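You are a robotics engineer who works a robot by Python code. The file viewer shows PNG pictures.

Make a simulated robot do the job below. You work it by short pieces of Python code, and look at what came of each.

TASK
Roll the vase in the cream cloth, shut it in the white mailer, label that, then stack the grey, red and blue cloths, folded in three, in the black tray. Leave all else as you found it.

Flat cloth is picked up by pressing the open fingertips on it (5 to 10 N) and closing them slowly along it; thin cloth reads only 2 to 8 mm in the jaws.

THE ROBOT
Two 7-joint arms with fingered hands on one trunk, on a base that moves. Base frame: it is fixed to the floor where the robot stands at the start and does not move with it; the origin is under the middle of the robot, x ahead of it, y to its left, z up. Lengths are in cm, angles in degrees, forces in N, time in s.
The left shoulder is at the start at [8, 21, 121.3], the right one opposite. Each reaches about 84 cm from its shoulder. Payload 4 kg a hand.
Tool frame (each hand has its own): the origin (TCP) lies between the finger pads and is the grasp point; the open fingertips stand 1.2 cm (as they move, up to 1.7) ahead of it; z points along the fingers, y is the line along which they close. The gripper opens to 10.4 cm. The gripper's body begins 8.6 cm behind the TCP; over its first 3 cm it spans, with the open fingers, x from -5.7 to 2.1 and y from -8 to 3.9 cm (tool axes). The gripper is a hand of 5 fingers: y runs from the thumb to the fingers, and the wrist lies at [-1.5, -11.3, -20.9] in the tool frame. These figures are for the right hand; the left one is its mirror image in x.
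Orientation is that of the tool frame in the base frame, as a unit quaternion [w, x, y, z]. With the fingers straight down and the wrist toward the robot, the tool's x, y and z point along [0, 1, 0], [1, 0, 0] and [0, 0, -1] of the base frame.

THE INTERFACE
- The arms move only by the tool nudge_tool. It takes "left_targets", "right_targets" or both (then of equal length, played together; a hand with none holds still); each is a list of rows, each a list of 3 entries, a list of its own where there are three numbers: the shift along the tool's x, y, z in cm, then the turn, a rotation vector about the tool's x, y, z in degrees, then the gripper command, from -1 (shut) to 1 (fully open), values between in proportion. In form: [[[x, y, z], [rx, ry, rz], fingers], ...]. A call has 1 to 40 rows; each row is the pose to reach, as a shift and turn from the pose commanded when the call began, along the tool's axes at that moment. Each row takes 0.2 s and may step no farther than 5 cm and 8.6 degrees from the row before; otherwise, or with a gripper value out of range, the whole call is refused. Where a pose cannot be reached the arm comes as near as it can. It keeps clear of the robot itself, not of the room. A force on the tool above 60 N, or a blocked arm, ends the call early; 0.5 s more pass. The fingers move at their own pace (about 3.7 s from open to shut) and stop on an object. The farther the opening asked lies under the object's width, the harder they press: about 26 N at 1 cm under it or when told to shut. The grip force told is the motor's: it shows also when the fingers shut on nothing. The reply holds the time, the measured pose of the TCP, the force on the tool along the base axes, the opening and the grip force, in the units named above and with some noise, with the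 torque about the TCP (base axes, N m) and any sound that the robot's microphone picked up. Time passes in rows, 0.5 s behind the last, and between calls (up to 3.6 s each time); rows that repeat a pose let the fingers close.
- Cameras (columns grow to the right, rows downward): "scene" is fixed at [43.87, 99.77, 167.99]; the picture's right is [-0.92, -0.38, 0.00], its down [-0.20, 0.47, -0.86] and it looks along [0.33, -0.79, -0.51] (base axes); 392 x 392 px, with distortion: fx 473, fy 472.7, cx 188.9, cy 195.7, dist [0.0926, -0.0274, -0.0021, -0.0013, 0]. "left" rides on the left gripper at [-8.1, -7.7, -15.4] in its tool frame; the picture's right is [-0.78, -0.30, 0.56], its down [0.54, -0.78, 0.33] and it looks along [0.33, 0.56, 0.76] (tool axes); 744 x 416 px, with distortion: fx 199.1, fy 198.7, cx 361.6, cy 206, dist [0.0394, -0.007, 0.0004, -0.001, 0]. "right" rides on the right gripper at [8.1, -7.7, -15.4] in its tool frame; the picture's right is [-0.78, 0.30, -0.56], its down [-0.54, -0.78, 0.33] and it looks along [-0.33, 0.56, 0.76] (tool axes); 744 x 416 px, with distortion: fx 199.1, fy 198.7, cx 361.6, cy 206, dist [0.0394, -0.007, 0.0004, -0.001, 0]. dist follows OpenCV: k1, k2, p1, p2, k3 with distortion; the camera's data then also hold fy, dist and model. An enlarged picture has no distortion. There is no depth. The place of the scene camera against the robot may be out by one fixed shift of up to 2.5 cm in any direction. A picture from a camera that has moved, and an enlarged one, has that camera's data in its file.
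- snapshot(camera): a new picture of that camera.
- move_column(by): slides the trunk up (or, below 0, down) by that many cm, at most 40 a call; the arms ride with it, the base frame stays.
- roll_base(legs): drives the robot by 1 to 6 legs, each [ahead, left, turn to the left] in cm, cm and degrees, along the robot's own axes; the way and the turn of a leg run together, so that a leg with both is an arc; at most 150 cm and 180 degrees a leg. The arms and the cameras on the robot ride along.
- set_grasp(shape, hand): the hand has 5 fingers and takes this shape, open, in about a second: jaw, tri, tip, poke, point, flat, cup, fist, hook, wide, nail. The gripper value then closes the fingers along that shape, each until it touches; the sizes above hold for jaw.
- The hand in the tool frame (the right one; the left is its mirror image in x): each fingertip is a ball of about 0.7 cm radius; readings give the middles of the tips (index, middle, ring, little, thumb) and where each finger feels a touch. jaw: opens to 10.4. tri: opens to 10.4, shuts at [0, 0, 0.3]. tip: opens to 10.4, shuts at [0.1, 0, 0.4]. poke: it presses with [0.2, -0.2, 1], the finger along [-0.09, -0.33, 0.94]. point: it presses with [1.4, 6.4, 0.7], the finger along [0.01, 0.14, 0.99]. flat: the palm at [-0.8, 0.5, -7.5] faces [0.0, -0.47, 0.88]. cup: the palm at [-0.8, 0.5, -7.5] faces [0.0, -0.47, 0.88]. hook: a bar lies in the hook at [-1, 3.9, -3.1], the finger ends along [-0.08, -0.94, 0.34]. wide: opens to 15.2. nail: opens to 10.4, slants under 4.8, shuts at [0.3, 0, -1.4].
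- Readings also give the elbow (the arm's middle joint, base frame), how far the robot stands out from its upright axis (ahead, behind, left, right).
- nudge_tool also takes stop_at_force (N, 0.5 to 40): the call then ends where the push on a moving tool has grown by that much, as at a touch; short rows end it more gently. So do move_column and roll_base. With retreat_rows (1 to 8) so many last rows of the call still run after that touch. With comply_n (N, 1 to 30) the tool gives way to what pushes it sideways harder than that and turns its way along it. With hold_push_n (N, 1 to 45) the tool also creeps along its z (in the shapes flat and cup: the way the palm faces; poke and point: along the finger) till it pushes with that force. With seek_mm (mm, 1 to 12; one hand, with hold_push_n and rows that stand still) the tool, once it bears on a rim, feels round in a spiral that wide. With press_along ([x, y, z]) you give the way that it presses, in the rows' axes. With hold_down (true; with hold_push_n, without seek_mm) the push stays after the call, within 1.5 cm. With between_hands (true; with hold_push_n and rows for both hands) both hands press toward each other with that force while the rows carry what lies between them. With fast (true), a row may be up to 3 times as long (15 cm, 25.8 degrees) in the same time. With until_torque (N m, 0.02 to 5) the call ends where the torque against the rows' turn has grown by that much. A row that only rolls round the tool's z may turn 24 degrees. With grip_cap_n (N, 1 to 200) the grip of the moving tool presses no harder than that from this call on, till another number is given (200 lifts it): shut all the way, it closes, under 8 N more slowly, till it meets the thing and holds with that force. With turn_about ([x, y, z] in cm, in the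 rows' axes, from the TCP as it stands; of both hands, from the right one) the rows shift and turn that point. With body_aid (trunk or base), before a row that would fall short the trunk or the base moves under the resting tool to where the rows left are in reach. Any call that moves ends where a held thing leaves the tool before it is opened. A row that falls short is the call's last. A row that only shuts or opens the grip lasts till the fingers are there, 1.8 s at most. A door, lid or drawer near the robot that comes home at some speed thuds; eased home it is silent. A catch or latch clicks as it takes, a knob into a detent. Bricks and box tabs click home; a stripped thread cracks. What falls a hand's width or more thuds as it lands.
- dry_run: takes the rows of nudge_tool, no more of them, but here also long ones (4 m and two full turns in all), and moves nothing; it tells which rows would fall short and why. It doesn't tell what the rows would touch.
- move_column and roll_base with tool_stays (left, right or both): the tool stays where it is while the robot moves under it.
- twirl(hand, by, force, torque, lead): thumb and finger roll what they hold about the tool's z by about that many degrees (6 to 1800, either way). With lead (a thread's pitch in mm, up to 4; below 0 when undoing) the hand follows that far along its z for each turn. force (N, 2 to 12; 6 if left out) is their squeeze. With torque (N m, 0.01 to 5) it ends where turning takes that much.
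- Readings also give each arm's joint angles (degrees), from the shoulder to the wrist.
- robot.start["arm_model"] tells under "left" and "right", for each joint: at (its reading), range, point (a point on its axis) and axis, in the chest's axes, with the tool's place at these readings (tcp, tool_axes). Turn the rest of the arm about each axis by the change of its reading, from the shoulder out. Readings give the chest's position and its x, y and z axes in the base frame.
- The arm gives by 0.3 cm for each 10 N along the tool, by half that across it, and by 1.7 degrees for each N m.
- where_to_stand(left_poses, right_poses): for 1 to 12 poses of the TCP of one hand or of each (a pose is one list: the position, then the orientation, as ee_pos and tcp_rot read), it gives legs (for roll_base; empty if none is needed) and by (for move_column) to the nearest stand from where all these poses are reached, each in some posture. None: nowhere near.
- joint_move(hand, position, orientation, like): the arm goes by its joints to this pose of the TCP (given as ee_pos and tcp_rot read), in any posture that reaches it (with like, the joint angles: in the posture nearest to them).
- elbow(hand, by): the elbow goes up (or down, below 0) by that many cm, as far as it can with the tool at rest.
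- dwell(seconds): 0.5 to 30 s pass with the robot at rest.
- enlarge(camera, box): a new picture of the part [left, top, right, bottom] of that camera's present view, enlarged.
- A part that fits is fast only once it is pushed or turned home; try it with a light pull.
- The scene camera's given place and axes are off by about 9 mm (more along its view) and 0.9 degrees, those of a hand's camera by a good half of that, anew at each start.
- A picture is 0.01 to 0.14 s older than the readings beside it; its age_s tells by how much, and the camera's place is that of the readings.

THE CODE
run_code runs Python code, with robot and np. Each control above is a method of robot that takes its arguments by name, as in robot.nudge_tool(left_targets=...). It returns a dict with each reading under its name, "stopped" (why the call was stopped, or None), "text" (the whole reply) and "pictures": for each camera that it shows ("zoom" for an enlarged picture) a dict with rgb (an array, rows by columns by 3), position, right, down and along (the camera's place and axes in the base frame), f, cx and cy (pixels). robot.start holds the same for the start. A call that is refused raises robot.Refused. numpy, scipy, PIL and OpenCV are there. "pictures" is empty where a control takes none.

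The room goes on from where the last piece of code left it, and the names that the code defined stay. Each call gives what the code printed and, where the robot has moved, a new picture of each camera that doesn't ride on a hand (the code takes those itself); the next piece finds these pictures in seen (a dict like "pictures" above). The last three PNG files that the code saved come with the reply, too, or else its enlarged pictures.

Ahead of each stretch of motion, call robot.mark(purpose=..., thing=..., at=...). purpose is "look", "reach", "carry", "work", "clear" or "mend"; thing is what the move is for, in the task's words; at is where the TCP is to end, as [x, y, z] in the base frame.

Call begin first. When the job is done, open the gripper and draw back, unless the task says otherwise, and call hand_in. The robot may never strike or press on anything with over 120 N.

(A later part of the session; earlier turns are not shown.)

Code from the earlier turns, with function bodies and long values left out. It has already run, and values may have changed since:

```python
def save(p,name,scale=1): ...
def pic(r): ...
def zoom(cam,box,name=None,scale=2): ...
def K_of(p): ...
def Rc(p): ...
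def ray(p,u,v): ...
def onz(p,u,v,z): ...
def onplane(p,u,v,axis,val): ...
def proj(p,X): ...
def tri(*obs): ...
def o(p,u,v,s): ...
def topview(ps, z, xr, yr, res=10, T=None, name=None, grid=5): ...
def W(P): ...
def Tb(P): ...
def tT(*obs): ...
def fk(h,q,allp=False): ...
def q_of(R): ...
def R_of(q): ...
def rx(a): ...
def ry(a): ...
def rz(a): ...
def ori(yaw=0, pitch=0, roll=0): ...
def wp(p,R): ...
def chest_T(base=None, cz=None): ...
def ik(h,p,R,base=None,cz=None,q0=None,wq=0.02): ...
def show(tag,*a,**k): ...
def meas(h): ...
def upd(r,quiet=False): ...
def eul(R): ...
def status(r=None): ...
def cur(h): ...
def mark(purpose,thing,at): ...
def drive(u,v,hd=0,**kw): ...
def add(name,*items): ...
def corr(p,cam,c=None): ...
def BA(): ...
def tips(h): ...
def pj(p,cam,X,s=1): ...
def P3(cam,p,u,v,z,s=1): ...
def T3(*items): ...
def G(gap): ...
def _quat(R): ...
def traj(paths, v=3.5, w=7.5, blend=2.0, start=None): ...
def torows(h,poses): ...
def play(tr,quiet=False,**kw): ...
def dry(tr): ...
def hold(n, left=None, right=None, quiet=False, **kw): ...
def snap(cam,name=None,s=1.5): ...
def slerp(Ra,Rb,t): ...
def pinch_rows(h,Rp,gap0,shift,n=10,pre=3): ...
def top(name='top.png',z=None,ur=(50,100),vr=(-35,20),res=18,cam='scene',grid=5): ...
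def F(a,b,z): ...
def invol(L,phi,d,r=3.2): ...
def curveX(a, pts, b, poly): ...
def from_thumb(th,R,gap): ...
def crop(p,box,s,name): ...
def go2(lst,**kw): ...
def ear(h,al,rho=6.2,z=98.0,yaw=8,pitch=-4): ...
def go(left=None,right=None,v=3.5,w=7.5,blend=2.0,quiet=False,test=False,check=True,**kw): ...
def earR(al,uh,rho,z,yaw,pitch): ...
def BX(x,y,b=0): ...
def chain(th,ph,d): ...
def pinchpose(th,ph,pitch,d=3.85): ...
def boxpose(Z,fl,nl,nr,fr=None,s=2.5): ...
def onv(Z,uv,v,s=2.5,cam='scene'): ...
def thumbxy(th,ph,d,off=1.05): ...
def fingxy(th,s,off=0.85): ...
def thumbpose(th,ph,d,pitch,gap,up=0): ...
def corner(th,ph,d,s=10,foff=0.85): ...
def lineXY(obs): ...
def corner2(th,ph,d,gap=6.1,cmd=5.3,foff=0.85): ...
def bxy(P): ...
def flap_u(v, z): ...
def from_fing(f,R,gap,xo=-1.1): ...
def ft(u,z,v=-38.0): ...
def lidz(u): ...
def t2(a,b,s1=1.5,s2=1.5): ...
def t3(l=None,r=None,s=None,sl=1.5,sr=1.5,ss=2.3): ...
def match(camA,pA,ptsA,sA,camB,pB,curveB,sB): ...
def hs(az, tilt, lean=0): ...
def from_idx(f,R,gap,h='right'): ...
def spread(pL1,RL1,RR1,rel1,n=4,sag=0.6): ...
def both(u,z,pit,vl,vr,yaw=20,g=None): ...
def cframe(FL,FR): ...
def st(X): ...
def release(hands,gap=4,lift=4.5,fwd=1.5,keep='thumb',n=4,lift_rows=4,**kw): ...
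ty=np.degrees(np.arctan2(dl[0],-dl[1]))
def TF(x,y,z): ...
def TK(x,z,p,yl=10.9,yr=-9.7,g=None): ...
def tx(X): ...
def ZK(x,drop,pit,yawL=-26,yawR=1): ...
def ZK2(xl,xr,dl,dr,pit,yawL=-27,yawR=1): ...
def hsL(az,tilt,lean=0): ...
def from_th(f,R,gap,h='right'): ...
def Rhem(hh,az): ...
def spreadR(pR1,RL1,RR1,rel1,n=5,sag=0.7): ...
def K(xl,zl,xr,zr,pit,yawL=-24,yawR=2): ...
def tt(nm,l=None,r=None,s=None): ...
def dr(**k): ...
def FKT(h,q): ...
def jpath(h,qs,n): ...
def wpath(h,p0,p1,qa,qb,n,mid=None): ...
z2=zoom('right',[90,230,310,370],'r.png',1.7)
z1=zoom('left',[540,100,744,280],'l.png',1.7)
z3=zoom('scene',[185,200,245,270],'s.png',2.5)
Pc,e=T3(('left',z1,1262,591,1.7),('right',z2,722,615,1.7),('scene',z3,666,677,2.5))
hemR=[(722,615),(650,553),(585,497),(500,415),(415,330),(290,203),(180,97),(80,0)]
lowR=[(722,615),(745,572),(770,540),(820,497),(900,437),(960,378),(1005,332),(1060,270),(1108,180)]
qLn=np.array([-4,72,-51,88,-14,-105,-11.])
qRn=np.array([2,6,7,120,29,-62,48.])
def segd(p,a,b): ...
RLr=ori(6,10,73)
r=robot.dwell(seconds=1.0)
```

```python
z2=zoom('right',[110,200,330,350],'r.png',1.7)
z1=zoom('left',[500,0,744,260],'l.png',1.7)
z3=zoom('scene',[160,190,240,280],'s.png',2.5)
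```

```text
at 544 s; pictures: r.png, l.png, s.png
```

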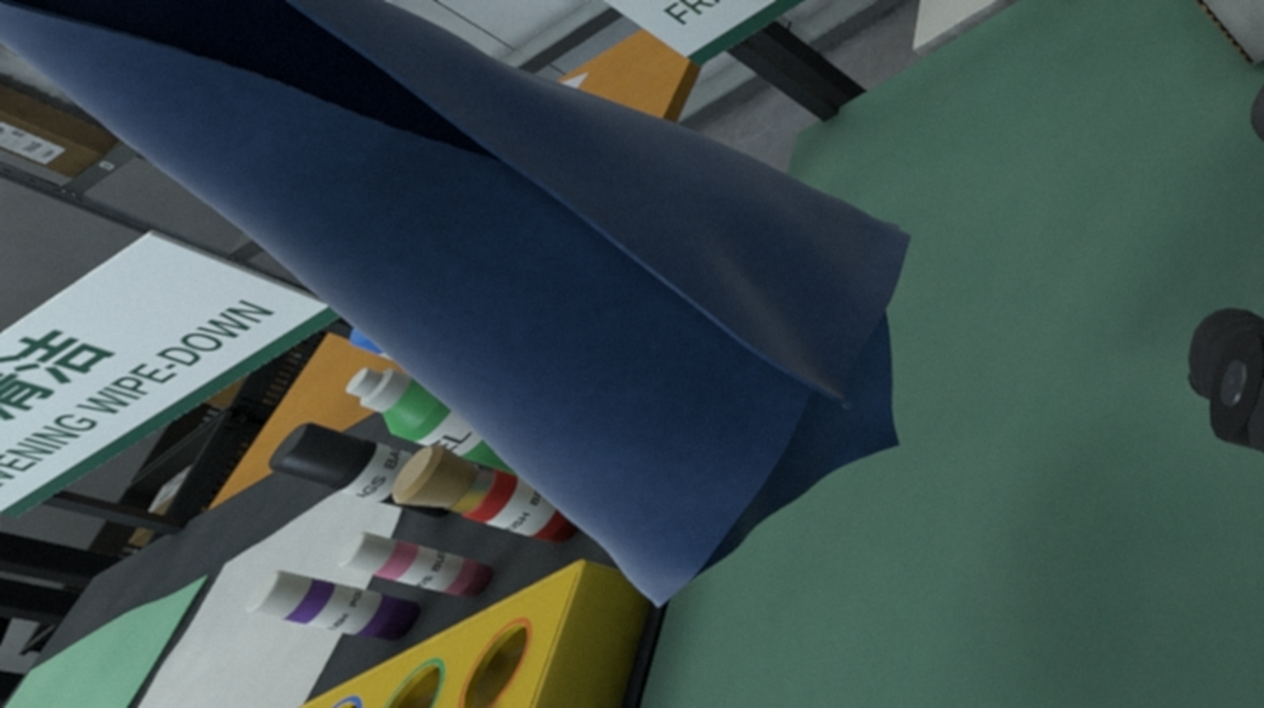

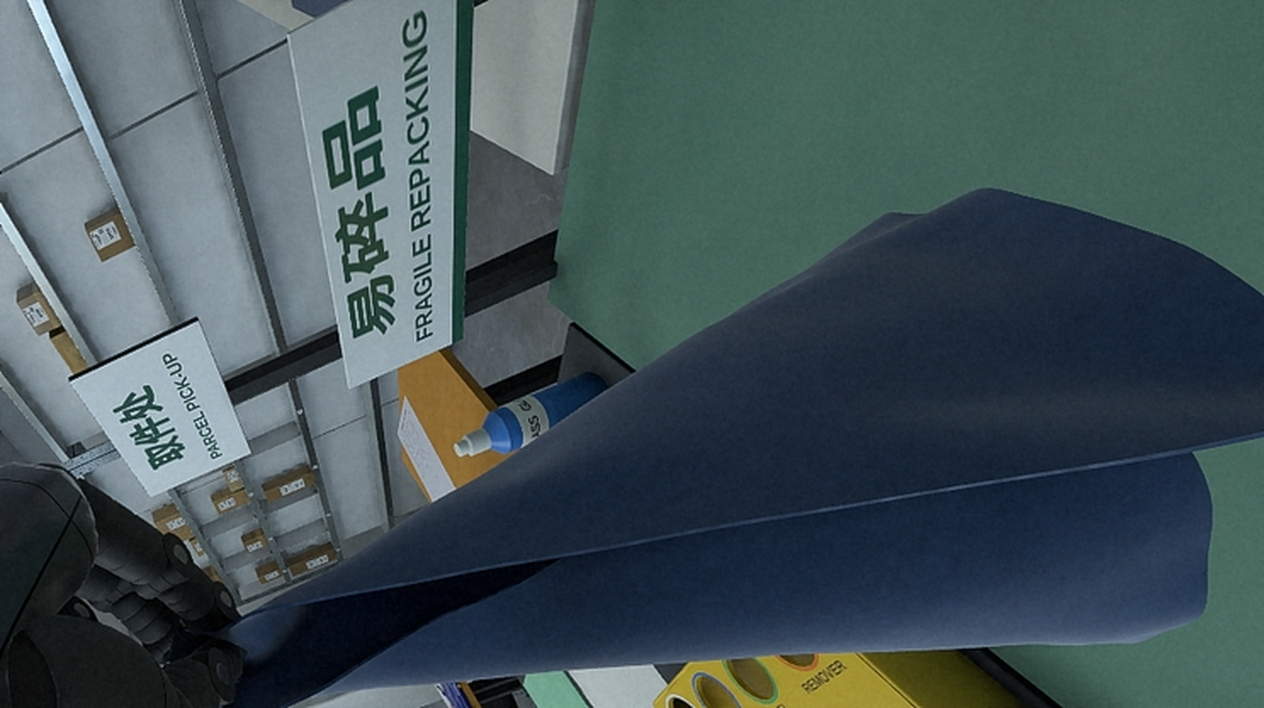

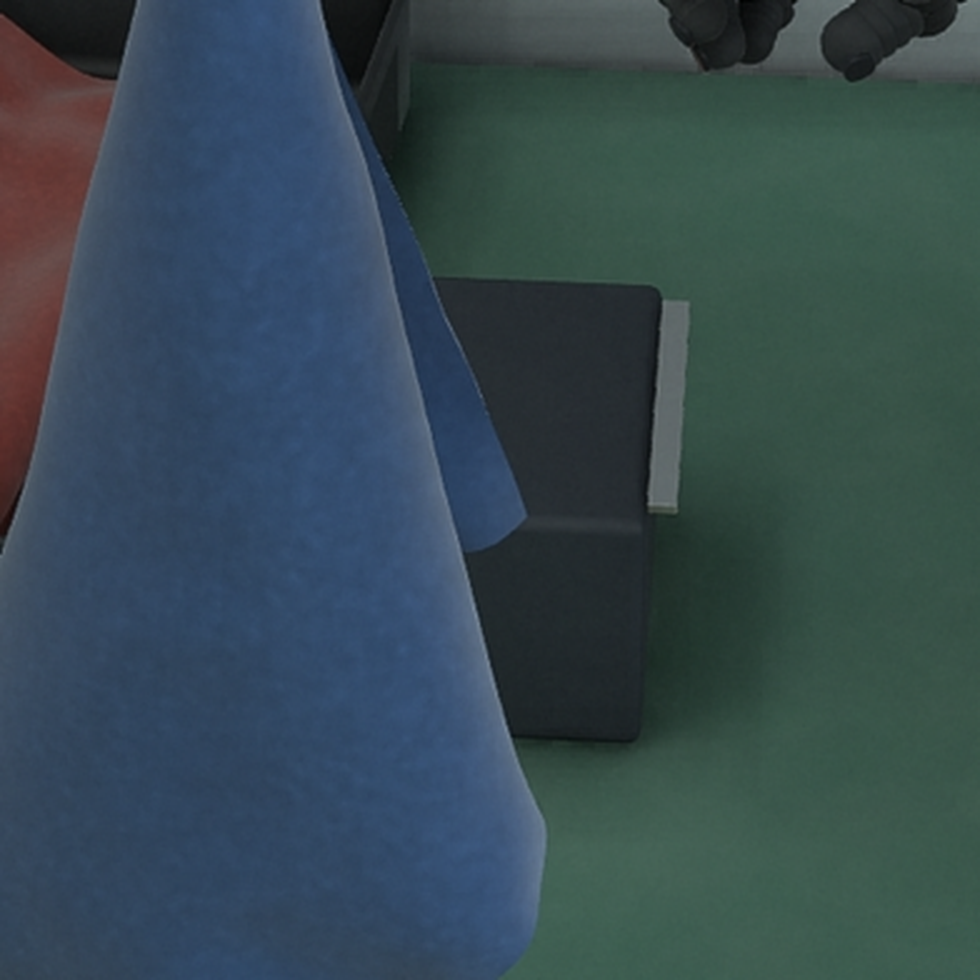

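```python
Pc,e=T3(('right',z2,848,407,1.7),('scene',z3,526,516,2.5)); print('P',Pc.round(2),e, np.linalg.norm(Pc-cur('left')[0]))
hemR=[(848,407),(800,378),(740,342),(670,285),(580,217),(490,155),(400,83),(290,0)]
print('hem'); _=match('scene',z3,[(510,470),(485,400),(450,325),(420,250),(385,170)],2.5,'right',z2,hemR,1.7)
print('hem l/r'); _=match('left',z1,[(1260,437),(1100,465),(900,498),(700,530)],1.7,'right',z2,hemR,1.7)
lowR=[(848,407),(843,385),(855,355),(885,312),(900,270),(909,237)]
print('low s/r'); _=match('scene',z3,[(510,533),(490,547),(470,552)],2.5,'right',z2,lowR,1.7)
print('low l/r'); _=match('left',z1,[(1260,295),(1200,252),(1100,212),(990,188)],1.7,'right',z2,lowR,1.7)
print('body'); _=match('left',z1,[(1195,455),(1212,520),(1205,605)],1.7,'right',z2,[(808,392),(780,460),(730,530),(695,575),(659,605)],1.7)
```

```text
P [ 77.09 -12.99  98.5 ] [0.06, 0.06] 22.849457922563314
hem
(510, 470) [([77.4, -12.8, 99.9], 0.02)]
(485, 400) [([77.9, -12.4, 102.0], 0.03)]
(450, 325) [([78.7, -12.1, 104.2], 0.05)]
(420, 250) [([79.4, -11.9, 106.3], 0.01)]
(385, 170) [([80.1, -11.5, 108.6], 0.01)]
hem l/r
(1260, 437) [([78.1, -11.9, 99.2], 0.02)]
(1100, 465) [([78.8, -11.3, 100.6], 0.03)]
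(900, 498) [([79.7, -10.9, 103.2], 0.0)]
(700, 530) [([80.9, -10.3, 106.5], 0.03)]
low s/r
(510, 533) [([77.4, -12.6, 98.2], 0.04)]
(490, 547) [([77.8, -12.3, 98.0], 0.01)]
(470, 552) [([78.3, -12.1, 98.0], 0.01)]
low l/r
(1260, 295) [([80.1, -13.2, 98.1], 0.02)]
(1200, 252) [([81.3, -13.4, 97.9], 0.02)]
(1100, 212) [([83.2, -13.3, 97.5], 0.01)]
(990, 188) []
body
(1195, 455) [([78.7, -9.9, 97.6], 0.0)]
(1212, 520) [([77.8, -8.3, 96.9], 0.02)]
(1205, 605) [([76.5, -6.1, 96.5], 0.01)]
at 544 s; pictures: none, as the robot has not moved
```

```python
RRg=hs(37,9)
pin=np.array([78.75,-12.35,99.9]); tcp=pin-RRg[:,2]*0.35+RRg[:,1]*0.35
RR0=cur('right')[1]
kR=[((72.6,-19,100.6),slerp(RR0,RRg,.75),G(2.9)),(tcp-[4.3,0.6,-0.2],RRg,G(2.7)),(tcp,RRg,G(2.6))]
a=show('R','right',tcp,RRg,q0=qRn)
EL=np.array([56,-2,116.]); WL=cur('left')[0]+cur('left')[1]@[1.5,-11.3,-20.9]; CL=cur('left')[0]+cur('left')[1]@[-8.1,-7.7,-15.4]
for p,R,g in traj({'right':kR},[3,2.4,1.5],7.5,1.6)['right']:
    c=p+R@[8.1,-7.7,-15.4]; print(round(segd(c,EL,WL),1),round(np.linalg.norm(c-CL),1),end=' | ')
mark('reach','blue cloth',tcp)
r=go(right=kR,v=[3,2.4,1.5],w=7.5,blend=1.6)
print(tips('right').round(1))
z2=zoom('right',[260,170,440,330],'r.png',1.6)
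z3=zoom('scene',[180,200,260,280],'s.png',2.2)
z1=zoom('left',[560,60,744,260],'l.png',1.6)
```

```text
R [-26.  14. -12.  91. -59. -44. 144.] err 0.0 0.0 elb [ 32.9 -33.9  91.8] wr [ 55.2 -16.3 101.7]
15.6 16.9 | 15.0 16.4 | 14.4 16.4 | 13.7 17.0 | 12.8 17.7 | 11.8 18.2 | 10.9 18.6 | 10.5 18.1 | 10.4 17.1 | 10.5 16.3 | 10.5 16.1 |   > right joints allow a turn about the tool's z of: [220.0, -40.0]
L [ 82.97  -7.91 119.97] ypr [ 5.9 10.1 72.8] F [ 0.9 -0.1 -1. ] gap 0.03 gf 26.2 q [ -19   83  -55   46  -24 -108   -3] elb [ 56.  -2. 116.]
R [ 78.71 -12.89  99.95] ypr [-53.4  -0.5  81. ] F [-0.2  1.2  0.6] gap 2.69 gf 0.0 q [-22  14 -17  92 -58 -45 144] elb [ 33. -34.  92.]
t 546.5 base [ 19.54 -14.95] 0.2 cz 121.37
[[ 80.4 -14.2 100.4]
 [ 80.1 -14.4  98.8]
 [ 79.6 -14.9  97.2]
 [ 78.6 -15.9  95.9]
 [ 77.7 -11.1 100. ]]
at 547 s; pictures: scene, r.png, s.png, l.png
```

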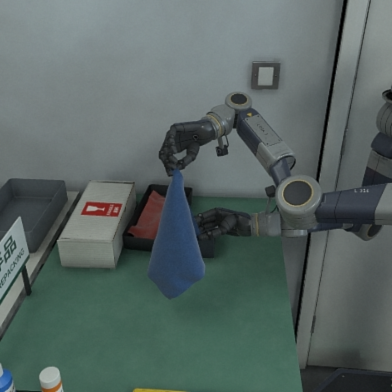

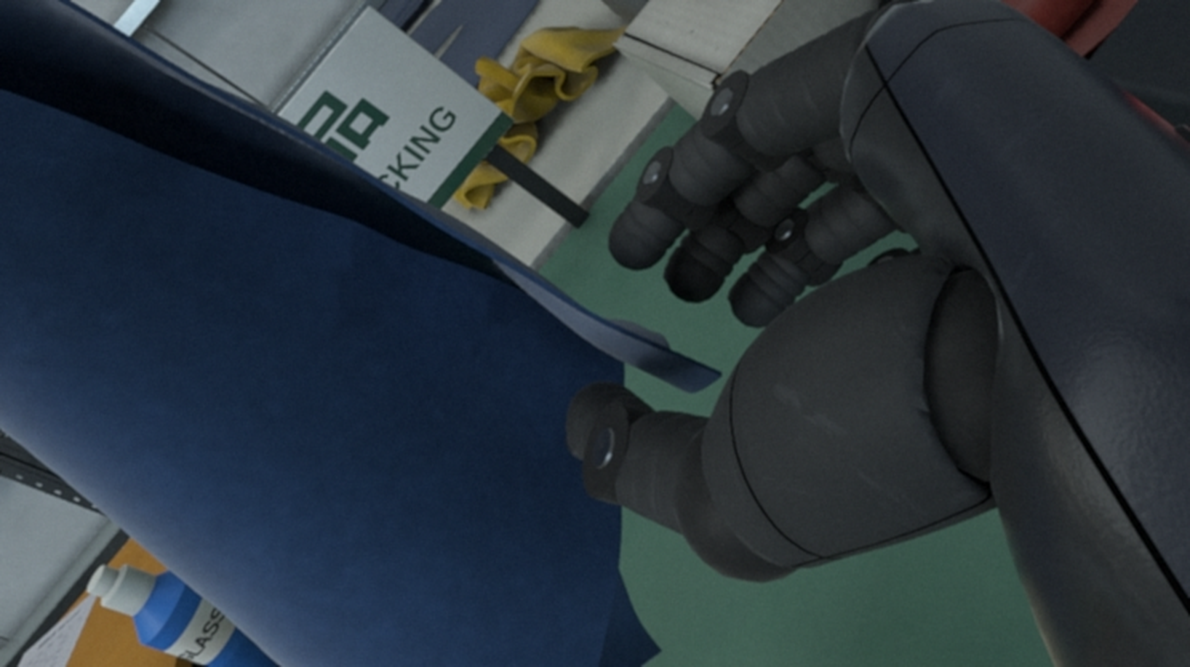

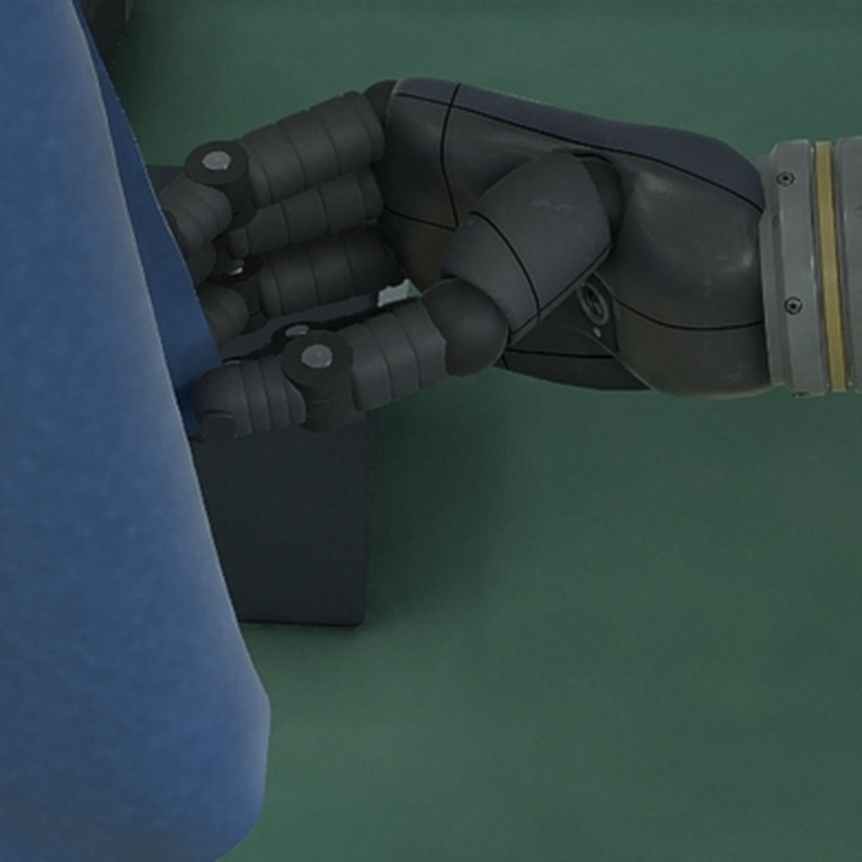

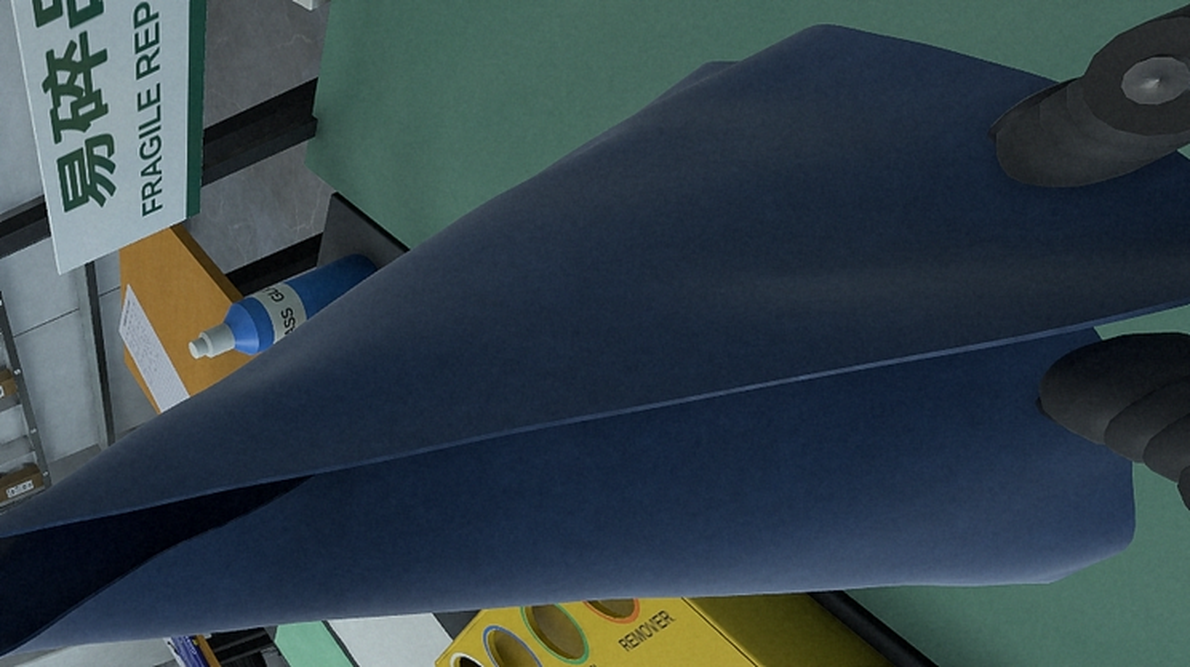

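```python
p,R=cur('right'); p2=p-R[:,1]*0.25
r=play({'right':[(p+(p2-p)*i/5,R,G(2.6*(1-i/5)) if i<5 else -1) for i in range(1,6)]+[(p2,R,-1)]*3})
z2=zoom('right',[260,170,440,330],'r.png',1.4)
pL0,RL0=cur('left'); pR0,RR0=cur('right'); a=pR0-pL0; la=np.linalg.norm(a); print(la)
pL1=np.array([77,-12.5,113.5]); rel1=rz(ty)@np.array([0,-20.4,0]); RL1=ori(ty-18,24); RR1=ori(ty+8,24); om=np.arccos(a@rel1/la/20.4)
kL=[];kR=[]; ql=np.array([-19,83,-55,46,-24,-108,-3.]); qr=np.array([-22,14,-17,92,-58,-45,144.]); n=8
for i in range(1,n+1):
    f=i/n; fl=min(1,f*1.35); fr=f**1.3
    d=(np.sin((1-fr)*om)*a/la+np.sin(fr*om)*rel1/20.4)/np.sin(om)*(la+(20.4-la)*f-1.2*np.sin(np.pi*f))
    pl=pL0+(pL1-pL0)*np.array([f,f*f,f*f]); Rl=slerp(RL0,RL1,fl); pr=pl+d; Rr=slerp(RR0,RR1,fr)
    kL.append((pl,Rl,-1)); kR.append((pr,Rr,-1))
    A=ik('left',pl,Rl,q0=ql); B=ik('right',pr,Rr,q0=qr); ql,qr=A['q'],B['q']
    cl=pl+Rl@[-8.1,-7.7,-15.4]; cr=pr+Rr@[8.1,-7.7,-15.4]
    print(pr.round(1),'cam-cam',np.linalg.norm(cl-cr).round(1),'camR-fL',segd(cr,A['elbow'],A['wrist']).round(1),'camR-handL',segd(cr,pl,A['wrist']).round(1),'camL-handR',segd(cl,pr,B['wrist']).round(1),'wrR-fL',segd(B['wrist'],A['elbow'],A['wrist']).round(1),ql,qr)
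print(dr(left=kL,right=kR,blend=1))
```

```text
> right joints allow a turn about the tool's z of: [220.0, -40.0]
L [ 82.97  -7.91 119.97] ypr [ 5.9 10.1 72.8] F [ 0.9 -0.1 -1.1] gap 0.03 gf 26.0 q [ -19   83  -55   46  -24 -108   -3] elb [ 56.  -2. 116.]
R [ 78.59 -12.73  99.95] ypr [-53.4  -0.6  81. ] F [0.2 0.9 0.8] gap 0.48 gf 25.5 q [-22  14 -17  92 -59 -45 144] elb [ 33. -34.  92.]
t 549.7 base [ 19.54 -14.95] 0.2 cz 121.37
21.053892546789015
[ 77.8 -14.3 100.9] cam-cam 14.9 camR-fL 11.9 camR-handL 18.4 camL-handR 20.0 wrR-fL 20.6 [ -15.   81.  -49.   58.  -19. -108.   -2.] [-19.  13. -17.  97. -51. -45. 130.]
[ 77.1 -16.8 102. ] cam-cam 13.1 camR-fL 13.4 camR-handL 17.5 camL-handR 19.7 wrR-fL 22.3 [ -11.   78.  -41.   69.  -13. -107.   -1.] [-14.  11. -16. 104. -39. -45. 110.]
[ 76.4 -19.6 103.3] cam-cam 11.6 camR-fL 15.5 camR-handL 17.2 camL-handR 19.4 wrR-fL 24.5 [  -9.   75.  -34.   79.   -7. -105.    1.] [ -8.  11. -16. 110. -26. -49.  88.]
[ 75.9 -22.5 104.8] cam-cam 10.9 camR-fL 18.1 camR-handL 17.6 camL-handR 19.5 wrR-fL 27.3 [  -6.   70.  -26.   87.    0. -102.    2.] [ -2.  14. -16. 115. -14. -56.  67.]
[ 75.4 -25.5 106.5] cam-cam 11.5 camR-fL 21.1 camR-handL 18.6 camL-handR 20.6 wrR-fL 30.6 [ -4.  64. -19.  93.   8. -98.   3.] [  3.  20. -16. 118.  -5. -66.  49.]
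[ 75.  -28.3 108.6] cam-cam 13.0 camR-fL 24.1 camR-handL 19.9 camL-handR 22.2 wrR-fL 34.0 [ -3.  57. -12.  98.  18. -92.   3.] [  8.  28. -16. 119.   2. -78.  35.]
[ 74.8 -30.8 110.9] cam-cam 11.8 camR-fL 23.4 camR-handL 19.6 camL-handR 20.9 wrR-fL 33.2 [ -4.  54. -13. 100.  16. -91.   4.] [ 12.  38. -17. 118.   6. -89.  23.]
[ 74.8 -32.8 113.5] cam-cam 10.7 camR-fL 22.0 camR-handL 19.0 camL-handR 19.8 wrR-fL 31.8 [ -5.  51. -14. 102.  14. -89.   5.] [ 14.  48. -19. 114.  10. -98.  12.]
every row is in reach
at 551 s; pictures: scene, r.png
```

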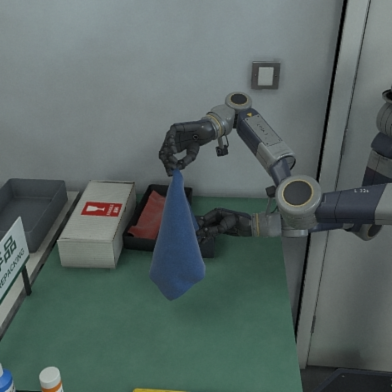

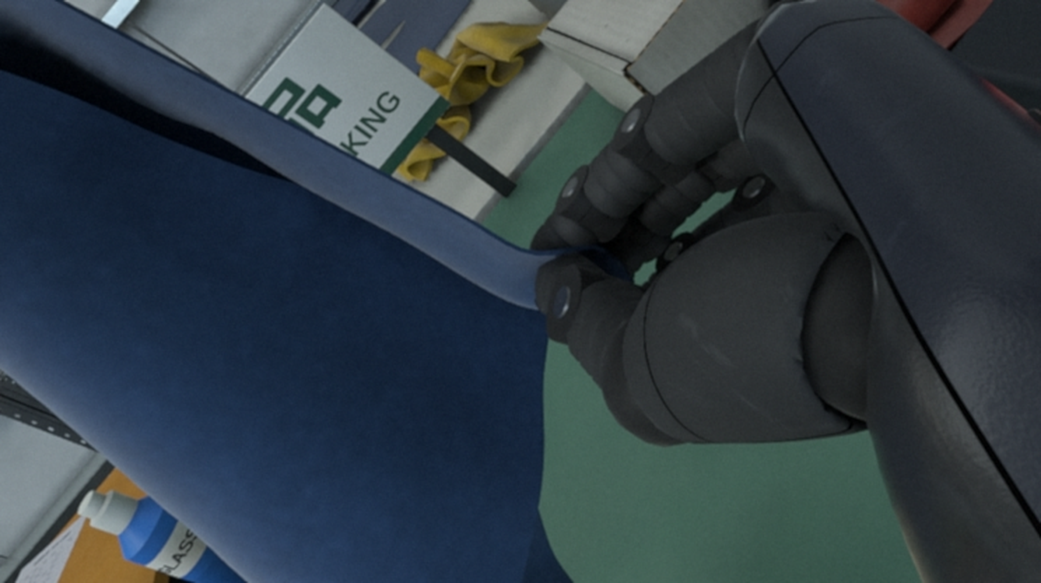

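```python
mark('work','blue cloth',kR[-1][0])
r=go(left=kL,right=kR,v=3,w=7,blend=1.5)
r=robot.dwell(seconds=0.6); upd(r,quiet=True)
```

```text
> left joints allow a turn about the tool's z of: [190.0, -160.0]
  > right joints allow a turn about the tool's z of: [160.0, -190.0]
L [ 76.96 -12.42 113.45] ypr [-24.2  23.9   0.1] F [-0.1 -0.1  1.3] gap 0.0 gf 26.3 q [ -5  51 -15 102  14 -90   5] elb [ 50.   5. 101.]
R [ 74.85 -32.82 113.51] ypr [ 1.7 24.2  0.1] F [ 0.3  0.1 -0.6] gap 0.39 gf 25.6 q [ 13  48 -18 115   9 -99  12] elb [ 48. -41. 100.]
t 554.8 base [ 19.54 -14.95] 0.2 cz 121.43
at 556 s; pictures: scene
```

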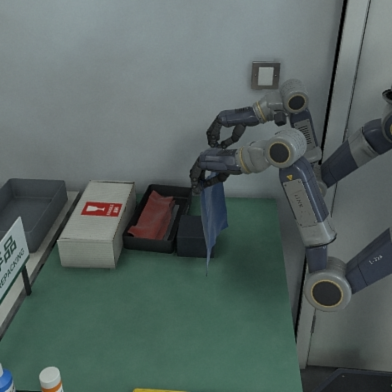

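```python
zs=zoom('scene',[160,130,280,270],'s.png',2.3)
zb=snap('right','r.png',1.5); za=snap('left','l.png',1.5)
```

```text
at 557 s; pictures: s.png, r.png, l.png
```

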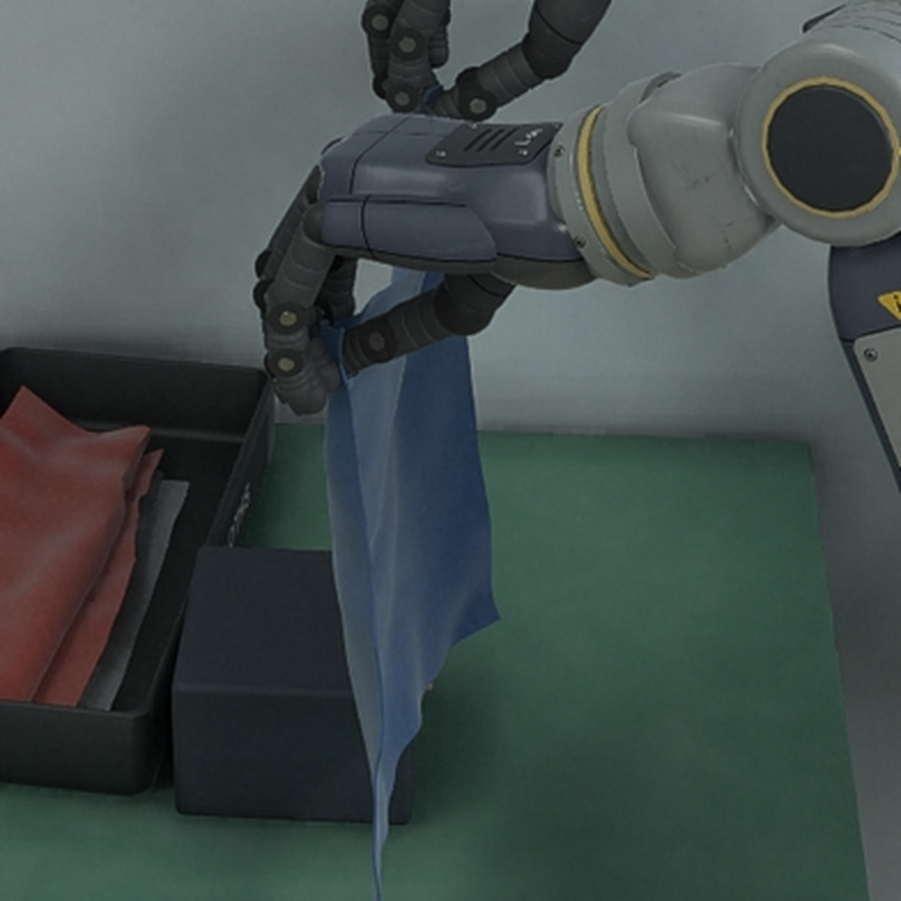

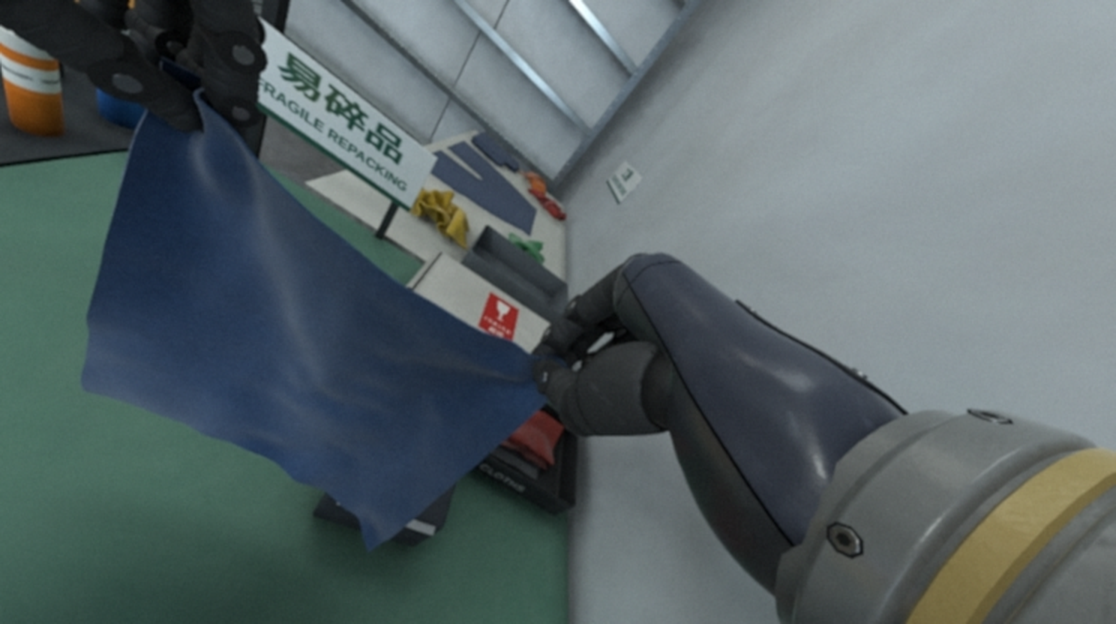

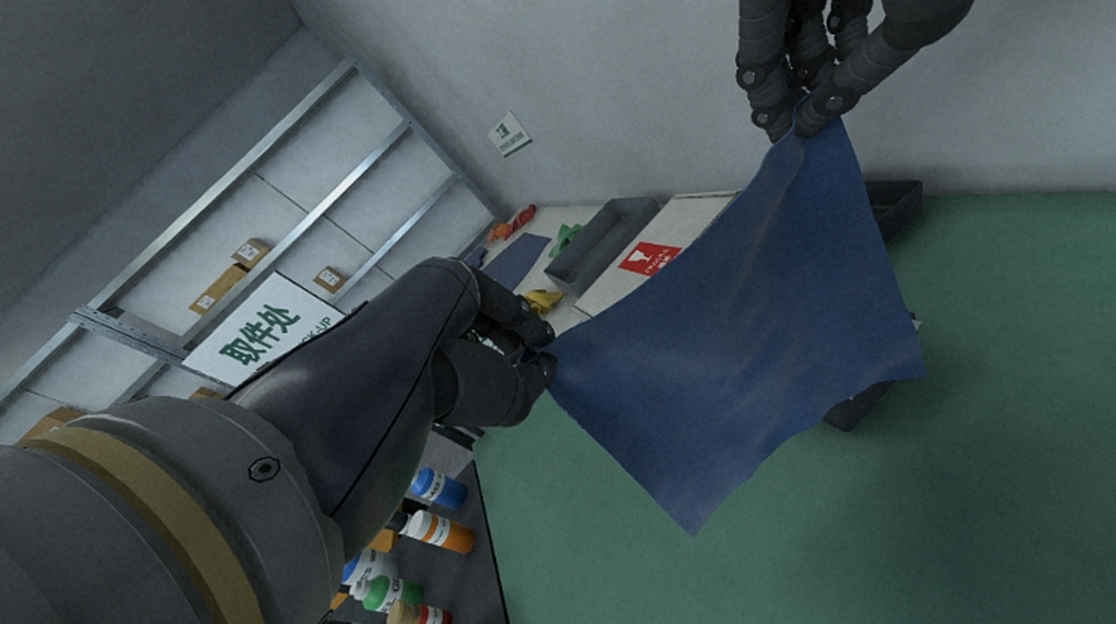

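```python
zs2=zoom('scene',[185,200,245,290],'s.png',2.3)
z1=zoom('left',[430,200,650,370],'l.png',1.6)
z2=zoom('right',[30,190,300,380],'r.png',1.6)
```

```text
at 557 s; pictures: s.png, l.png, r.png
```

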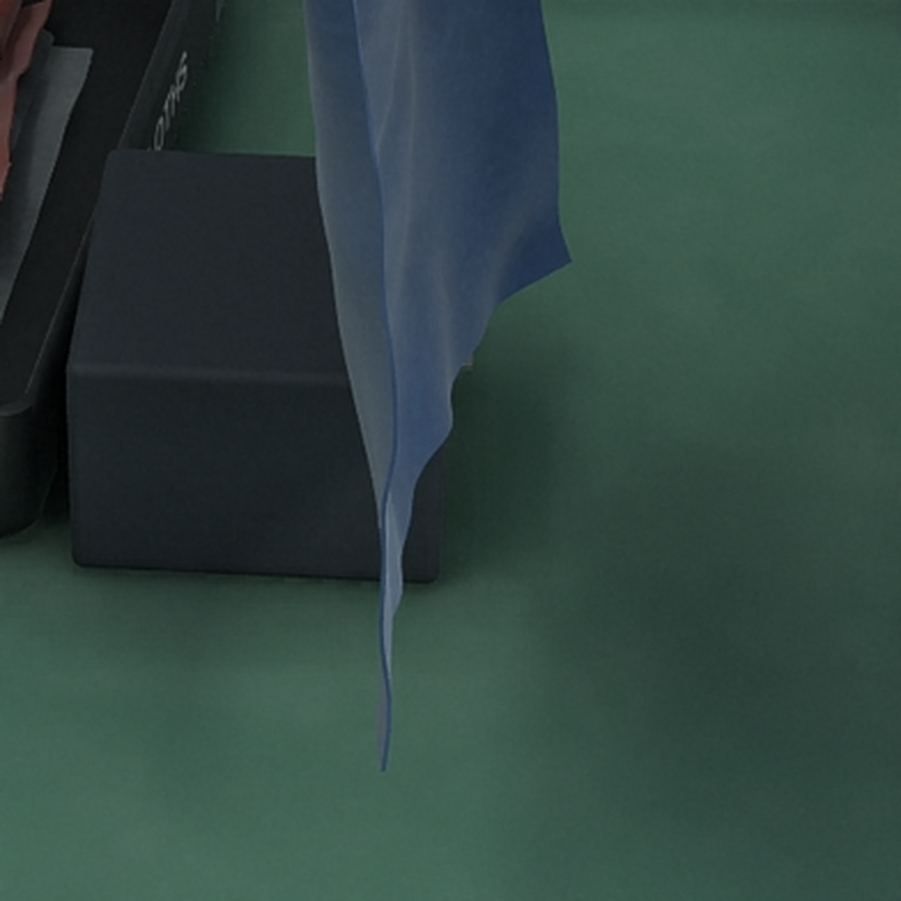

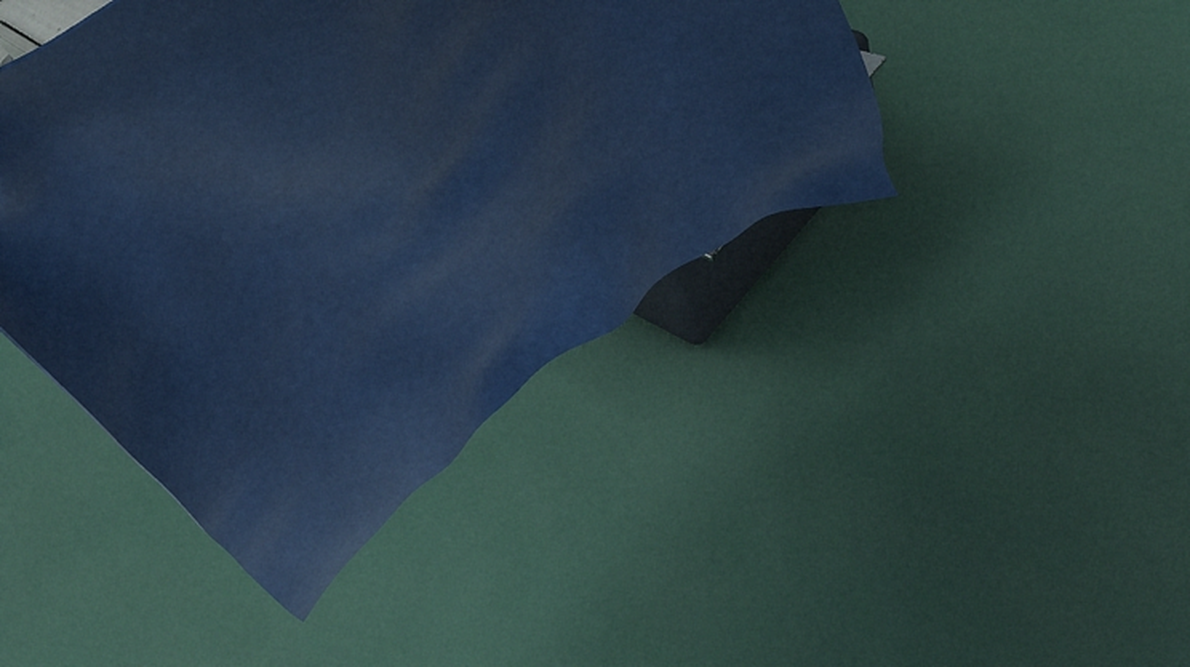

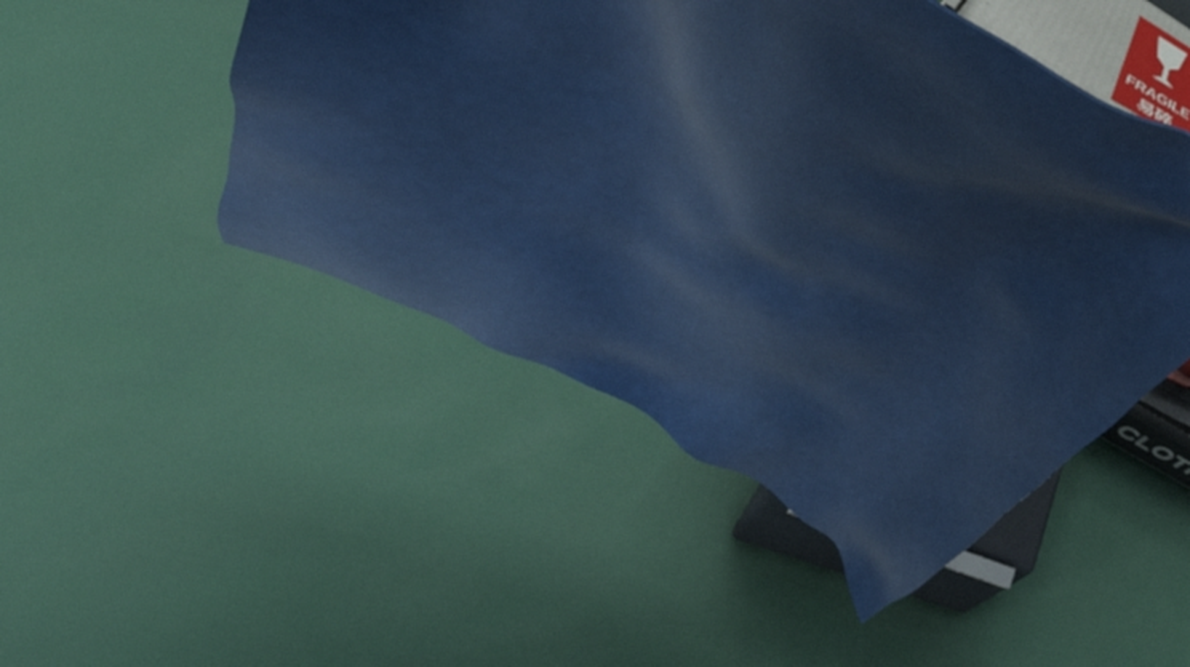

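```python
BL,e=T3(('left',z1,304,622,1.6),('right',z2,223,242,1.6),('scene',zs2,384,771,2.3)); print('BL',BL.round(2),e)
BR,e=T3(('left',z1,897,195,1.6),('right',z2,863,622,1.6),('scene',zs2,571,261,2.3)); print('BR',BR.round(2),e)
print(np.linalg.norm(BL-BR),np.linalg.norm(BL-cur('left')[0]),np.linalg.norm(BR-cur('right')[0]))
topR=[(200,97),(235,130),(262,162),(330,225),(405,285),(480,328),(530,352)]
H=match('left',za,[(565,333),(600,313),(650,280),(700,237),(740,192),(768,150),(790,130)],1.5,'right',zb,topR,1.5)
z1=zoom('left',[470,20,600,130],'l.png',1.4); z2=zoom('right',[60,0,190,120],'r.png',1.4)
```

```text
BL [75.45 -9.52 88.85] [0.19, 0.17, 0.05]
BR [ 71.4  -33.51  88.34] [0.26, 0.18, 0.12]
24.33706227135888 24.8779809035837 25.400054214764914
(565, 333) [([75.0, -15.0, 115.7], 0.0)]
(600, 313) [([74.4, -17.1, 115.4], 0.01)]
(650, 280) [([74.2, -20.2, 114.6], 0.0), ([167.0, -61.7, 39.4], 0.07)]
(700, 237) [([72.7, -22.8, 115.4], 0.0), ([77.9, -26.6, 111.0], 0.0)]
(740, 192) [([69.6, -22.5, 118.2], 0.0), ([76.4, -29.3, 112.4], 0.01)]
(768, 150) [([67.7, -21.8, 120.0], 0.01), ([76.1, -31.8, 113.3], 0.23)]
(790, 130) [([67.4, -22.1, 120.2], 0.0), ([73.9, -30.8, 114.9], 0.12)]
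at 557 s; pictures: l.png, r.png
```

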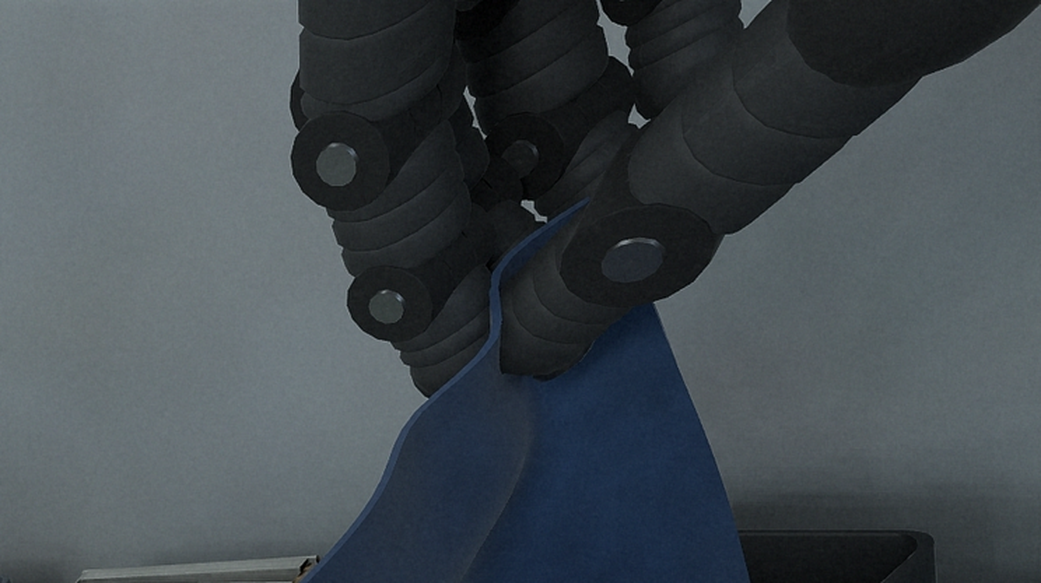

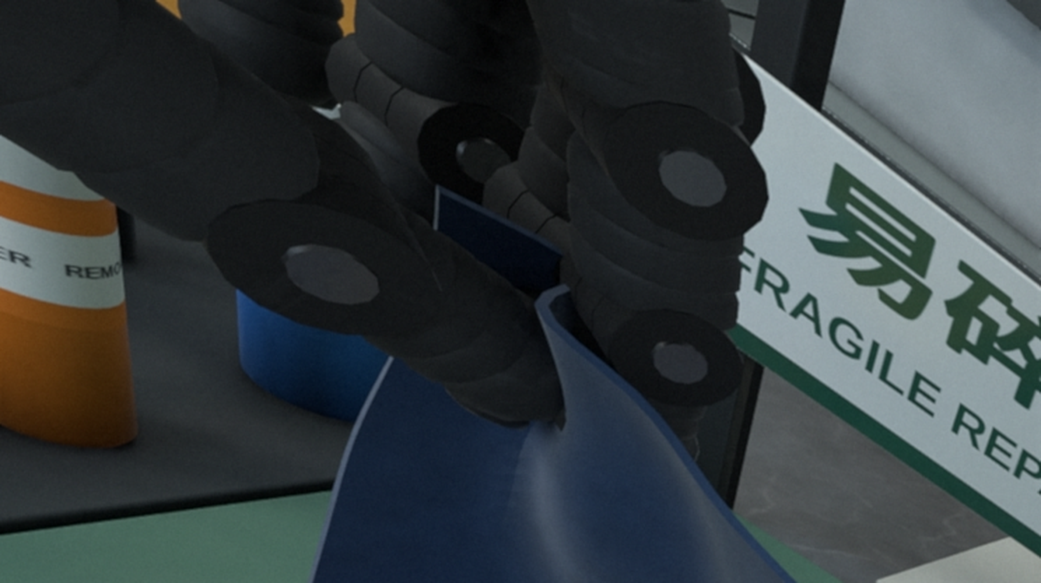

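```python
zf=83.1; LhL,LhR=24.7,25.1; yl,yr=10.9,-10.1
pL=np.array([77,-12.2,115.0]); pR=pL+rz(ty)@np.array([0,-21.0,0])+[0,0,0.4]
mark('carry','blue cloth',TF(-3,yr,111))
r=go(left=[(pL,ori(ty-18,24),None)],right=[(pR,ori(ty+6,24),None)],v=0.8,blend=1,quiet=True)
r=drive(37,-15,0)
kL=[(TF(-0.5,yl+6,114.5),ori(ty-20,24),None),(TF(-2.5,yl,111),ori(ty-20,24),None)]
kR=[(TF(-0.5,yr+6,114.9),ori(ty+3,24),None),(TF(-2.2,yr,111.4),ori(ty+1,24),None)]
r=go(left=kL,right=kR,v=[2.6,1.6],blend=3)
r=robot.dwell(seconds=0.5); upd(r,quiet=True)
```

```text
L [ 94.32 -12.42 114.94] ypr [-24.4  23.9   0.1] F [0.  1.1 1.1] gap 0.0 gf 25.5 q [ -5  54 -14 102  15 -92   5] elb [ 68.   5. 102.]
R [ 92.07 -33.36 115.38] ypr [-0.2 24.1 -0. ] F [ 1.3 -0.3 -0.5] gap 0.39 gf 25.6 q [  12   52  -17  114    8 -102   13] elb [ 67. -41. 101.]
t 560.4 base [ 37.05 -15.15] 0.0 cz 121.43
  > left joints allow a turn about the tool's z of: [120.0, -100.0]
  > right joints allow a turn about the tool's z of: [140.0, -150.0]
L [ 91.87 -34.73 111.09] ypr [-26.   24.    0.1] F [-0.1 -0.8 -0.5] gap 0.0 gf 26.0 q [-30  59 -25  80  -4 -79  28] elb [ 67.  -6. 104.]
R [ 89.95 -55.55 111.35] ypr [-5.3 23.9 -0.2] F [1.2 1.2 1.4] gap 0.39 gf 25.7 q [ 36  45   0 107  27 -94 -14] elb [ 61. -48.  99.]
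t 564.4 base [ 37.05 -15.15] 0.0 cz 121.43
at 565 s; pictures: scene
```

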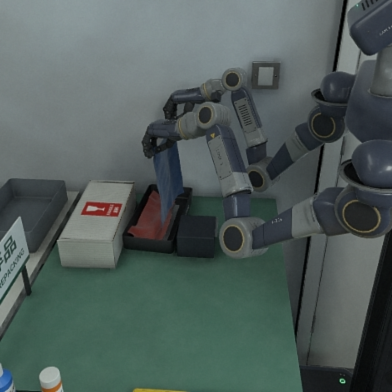

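```python
zs=zoom('scene',[115,150,215,255],'s.png',2.4)
zb=snap('right','r.png',1.5); za=snap('left','l.png',1.5)
```

```text
at 565 s; pictures: s.png, r.png, l.png
```

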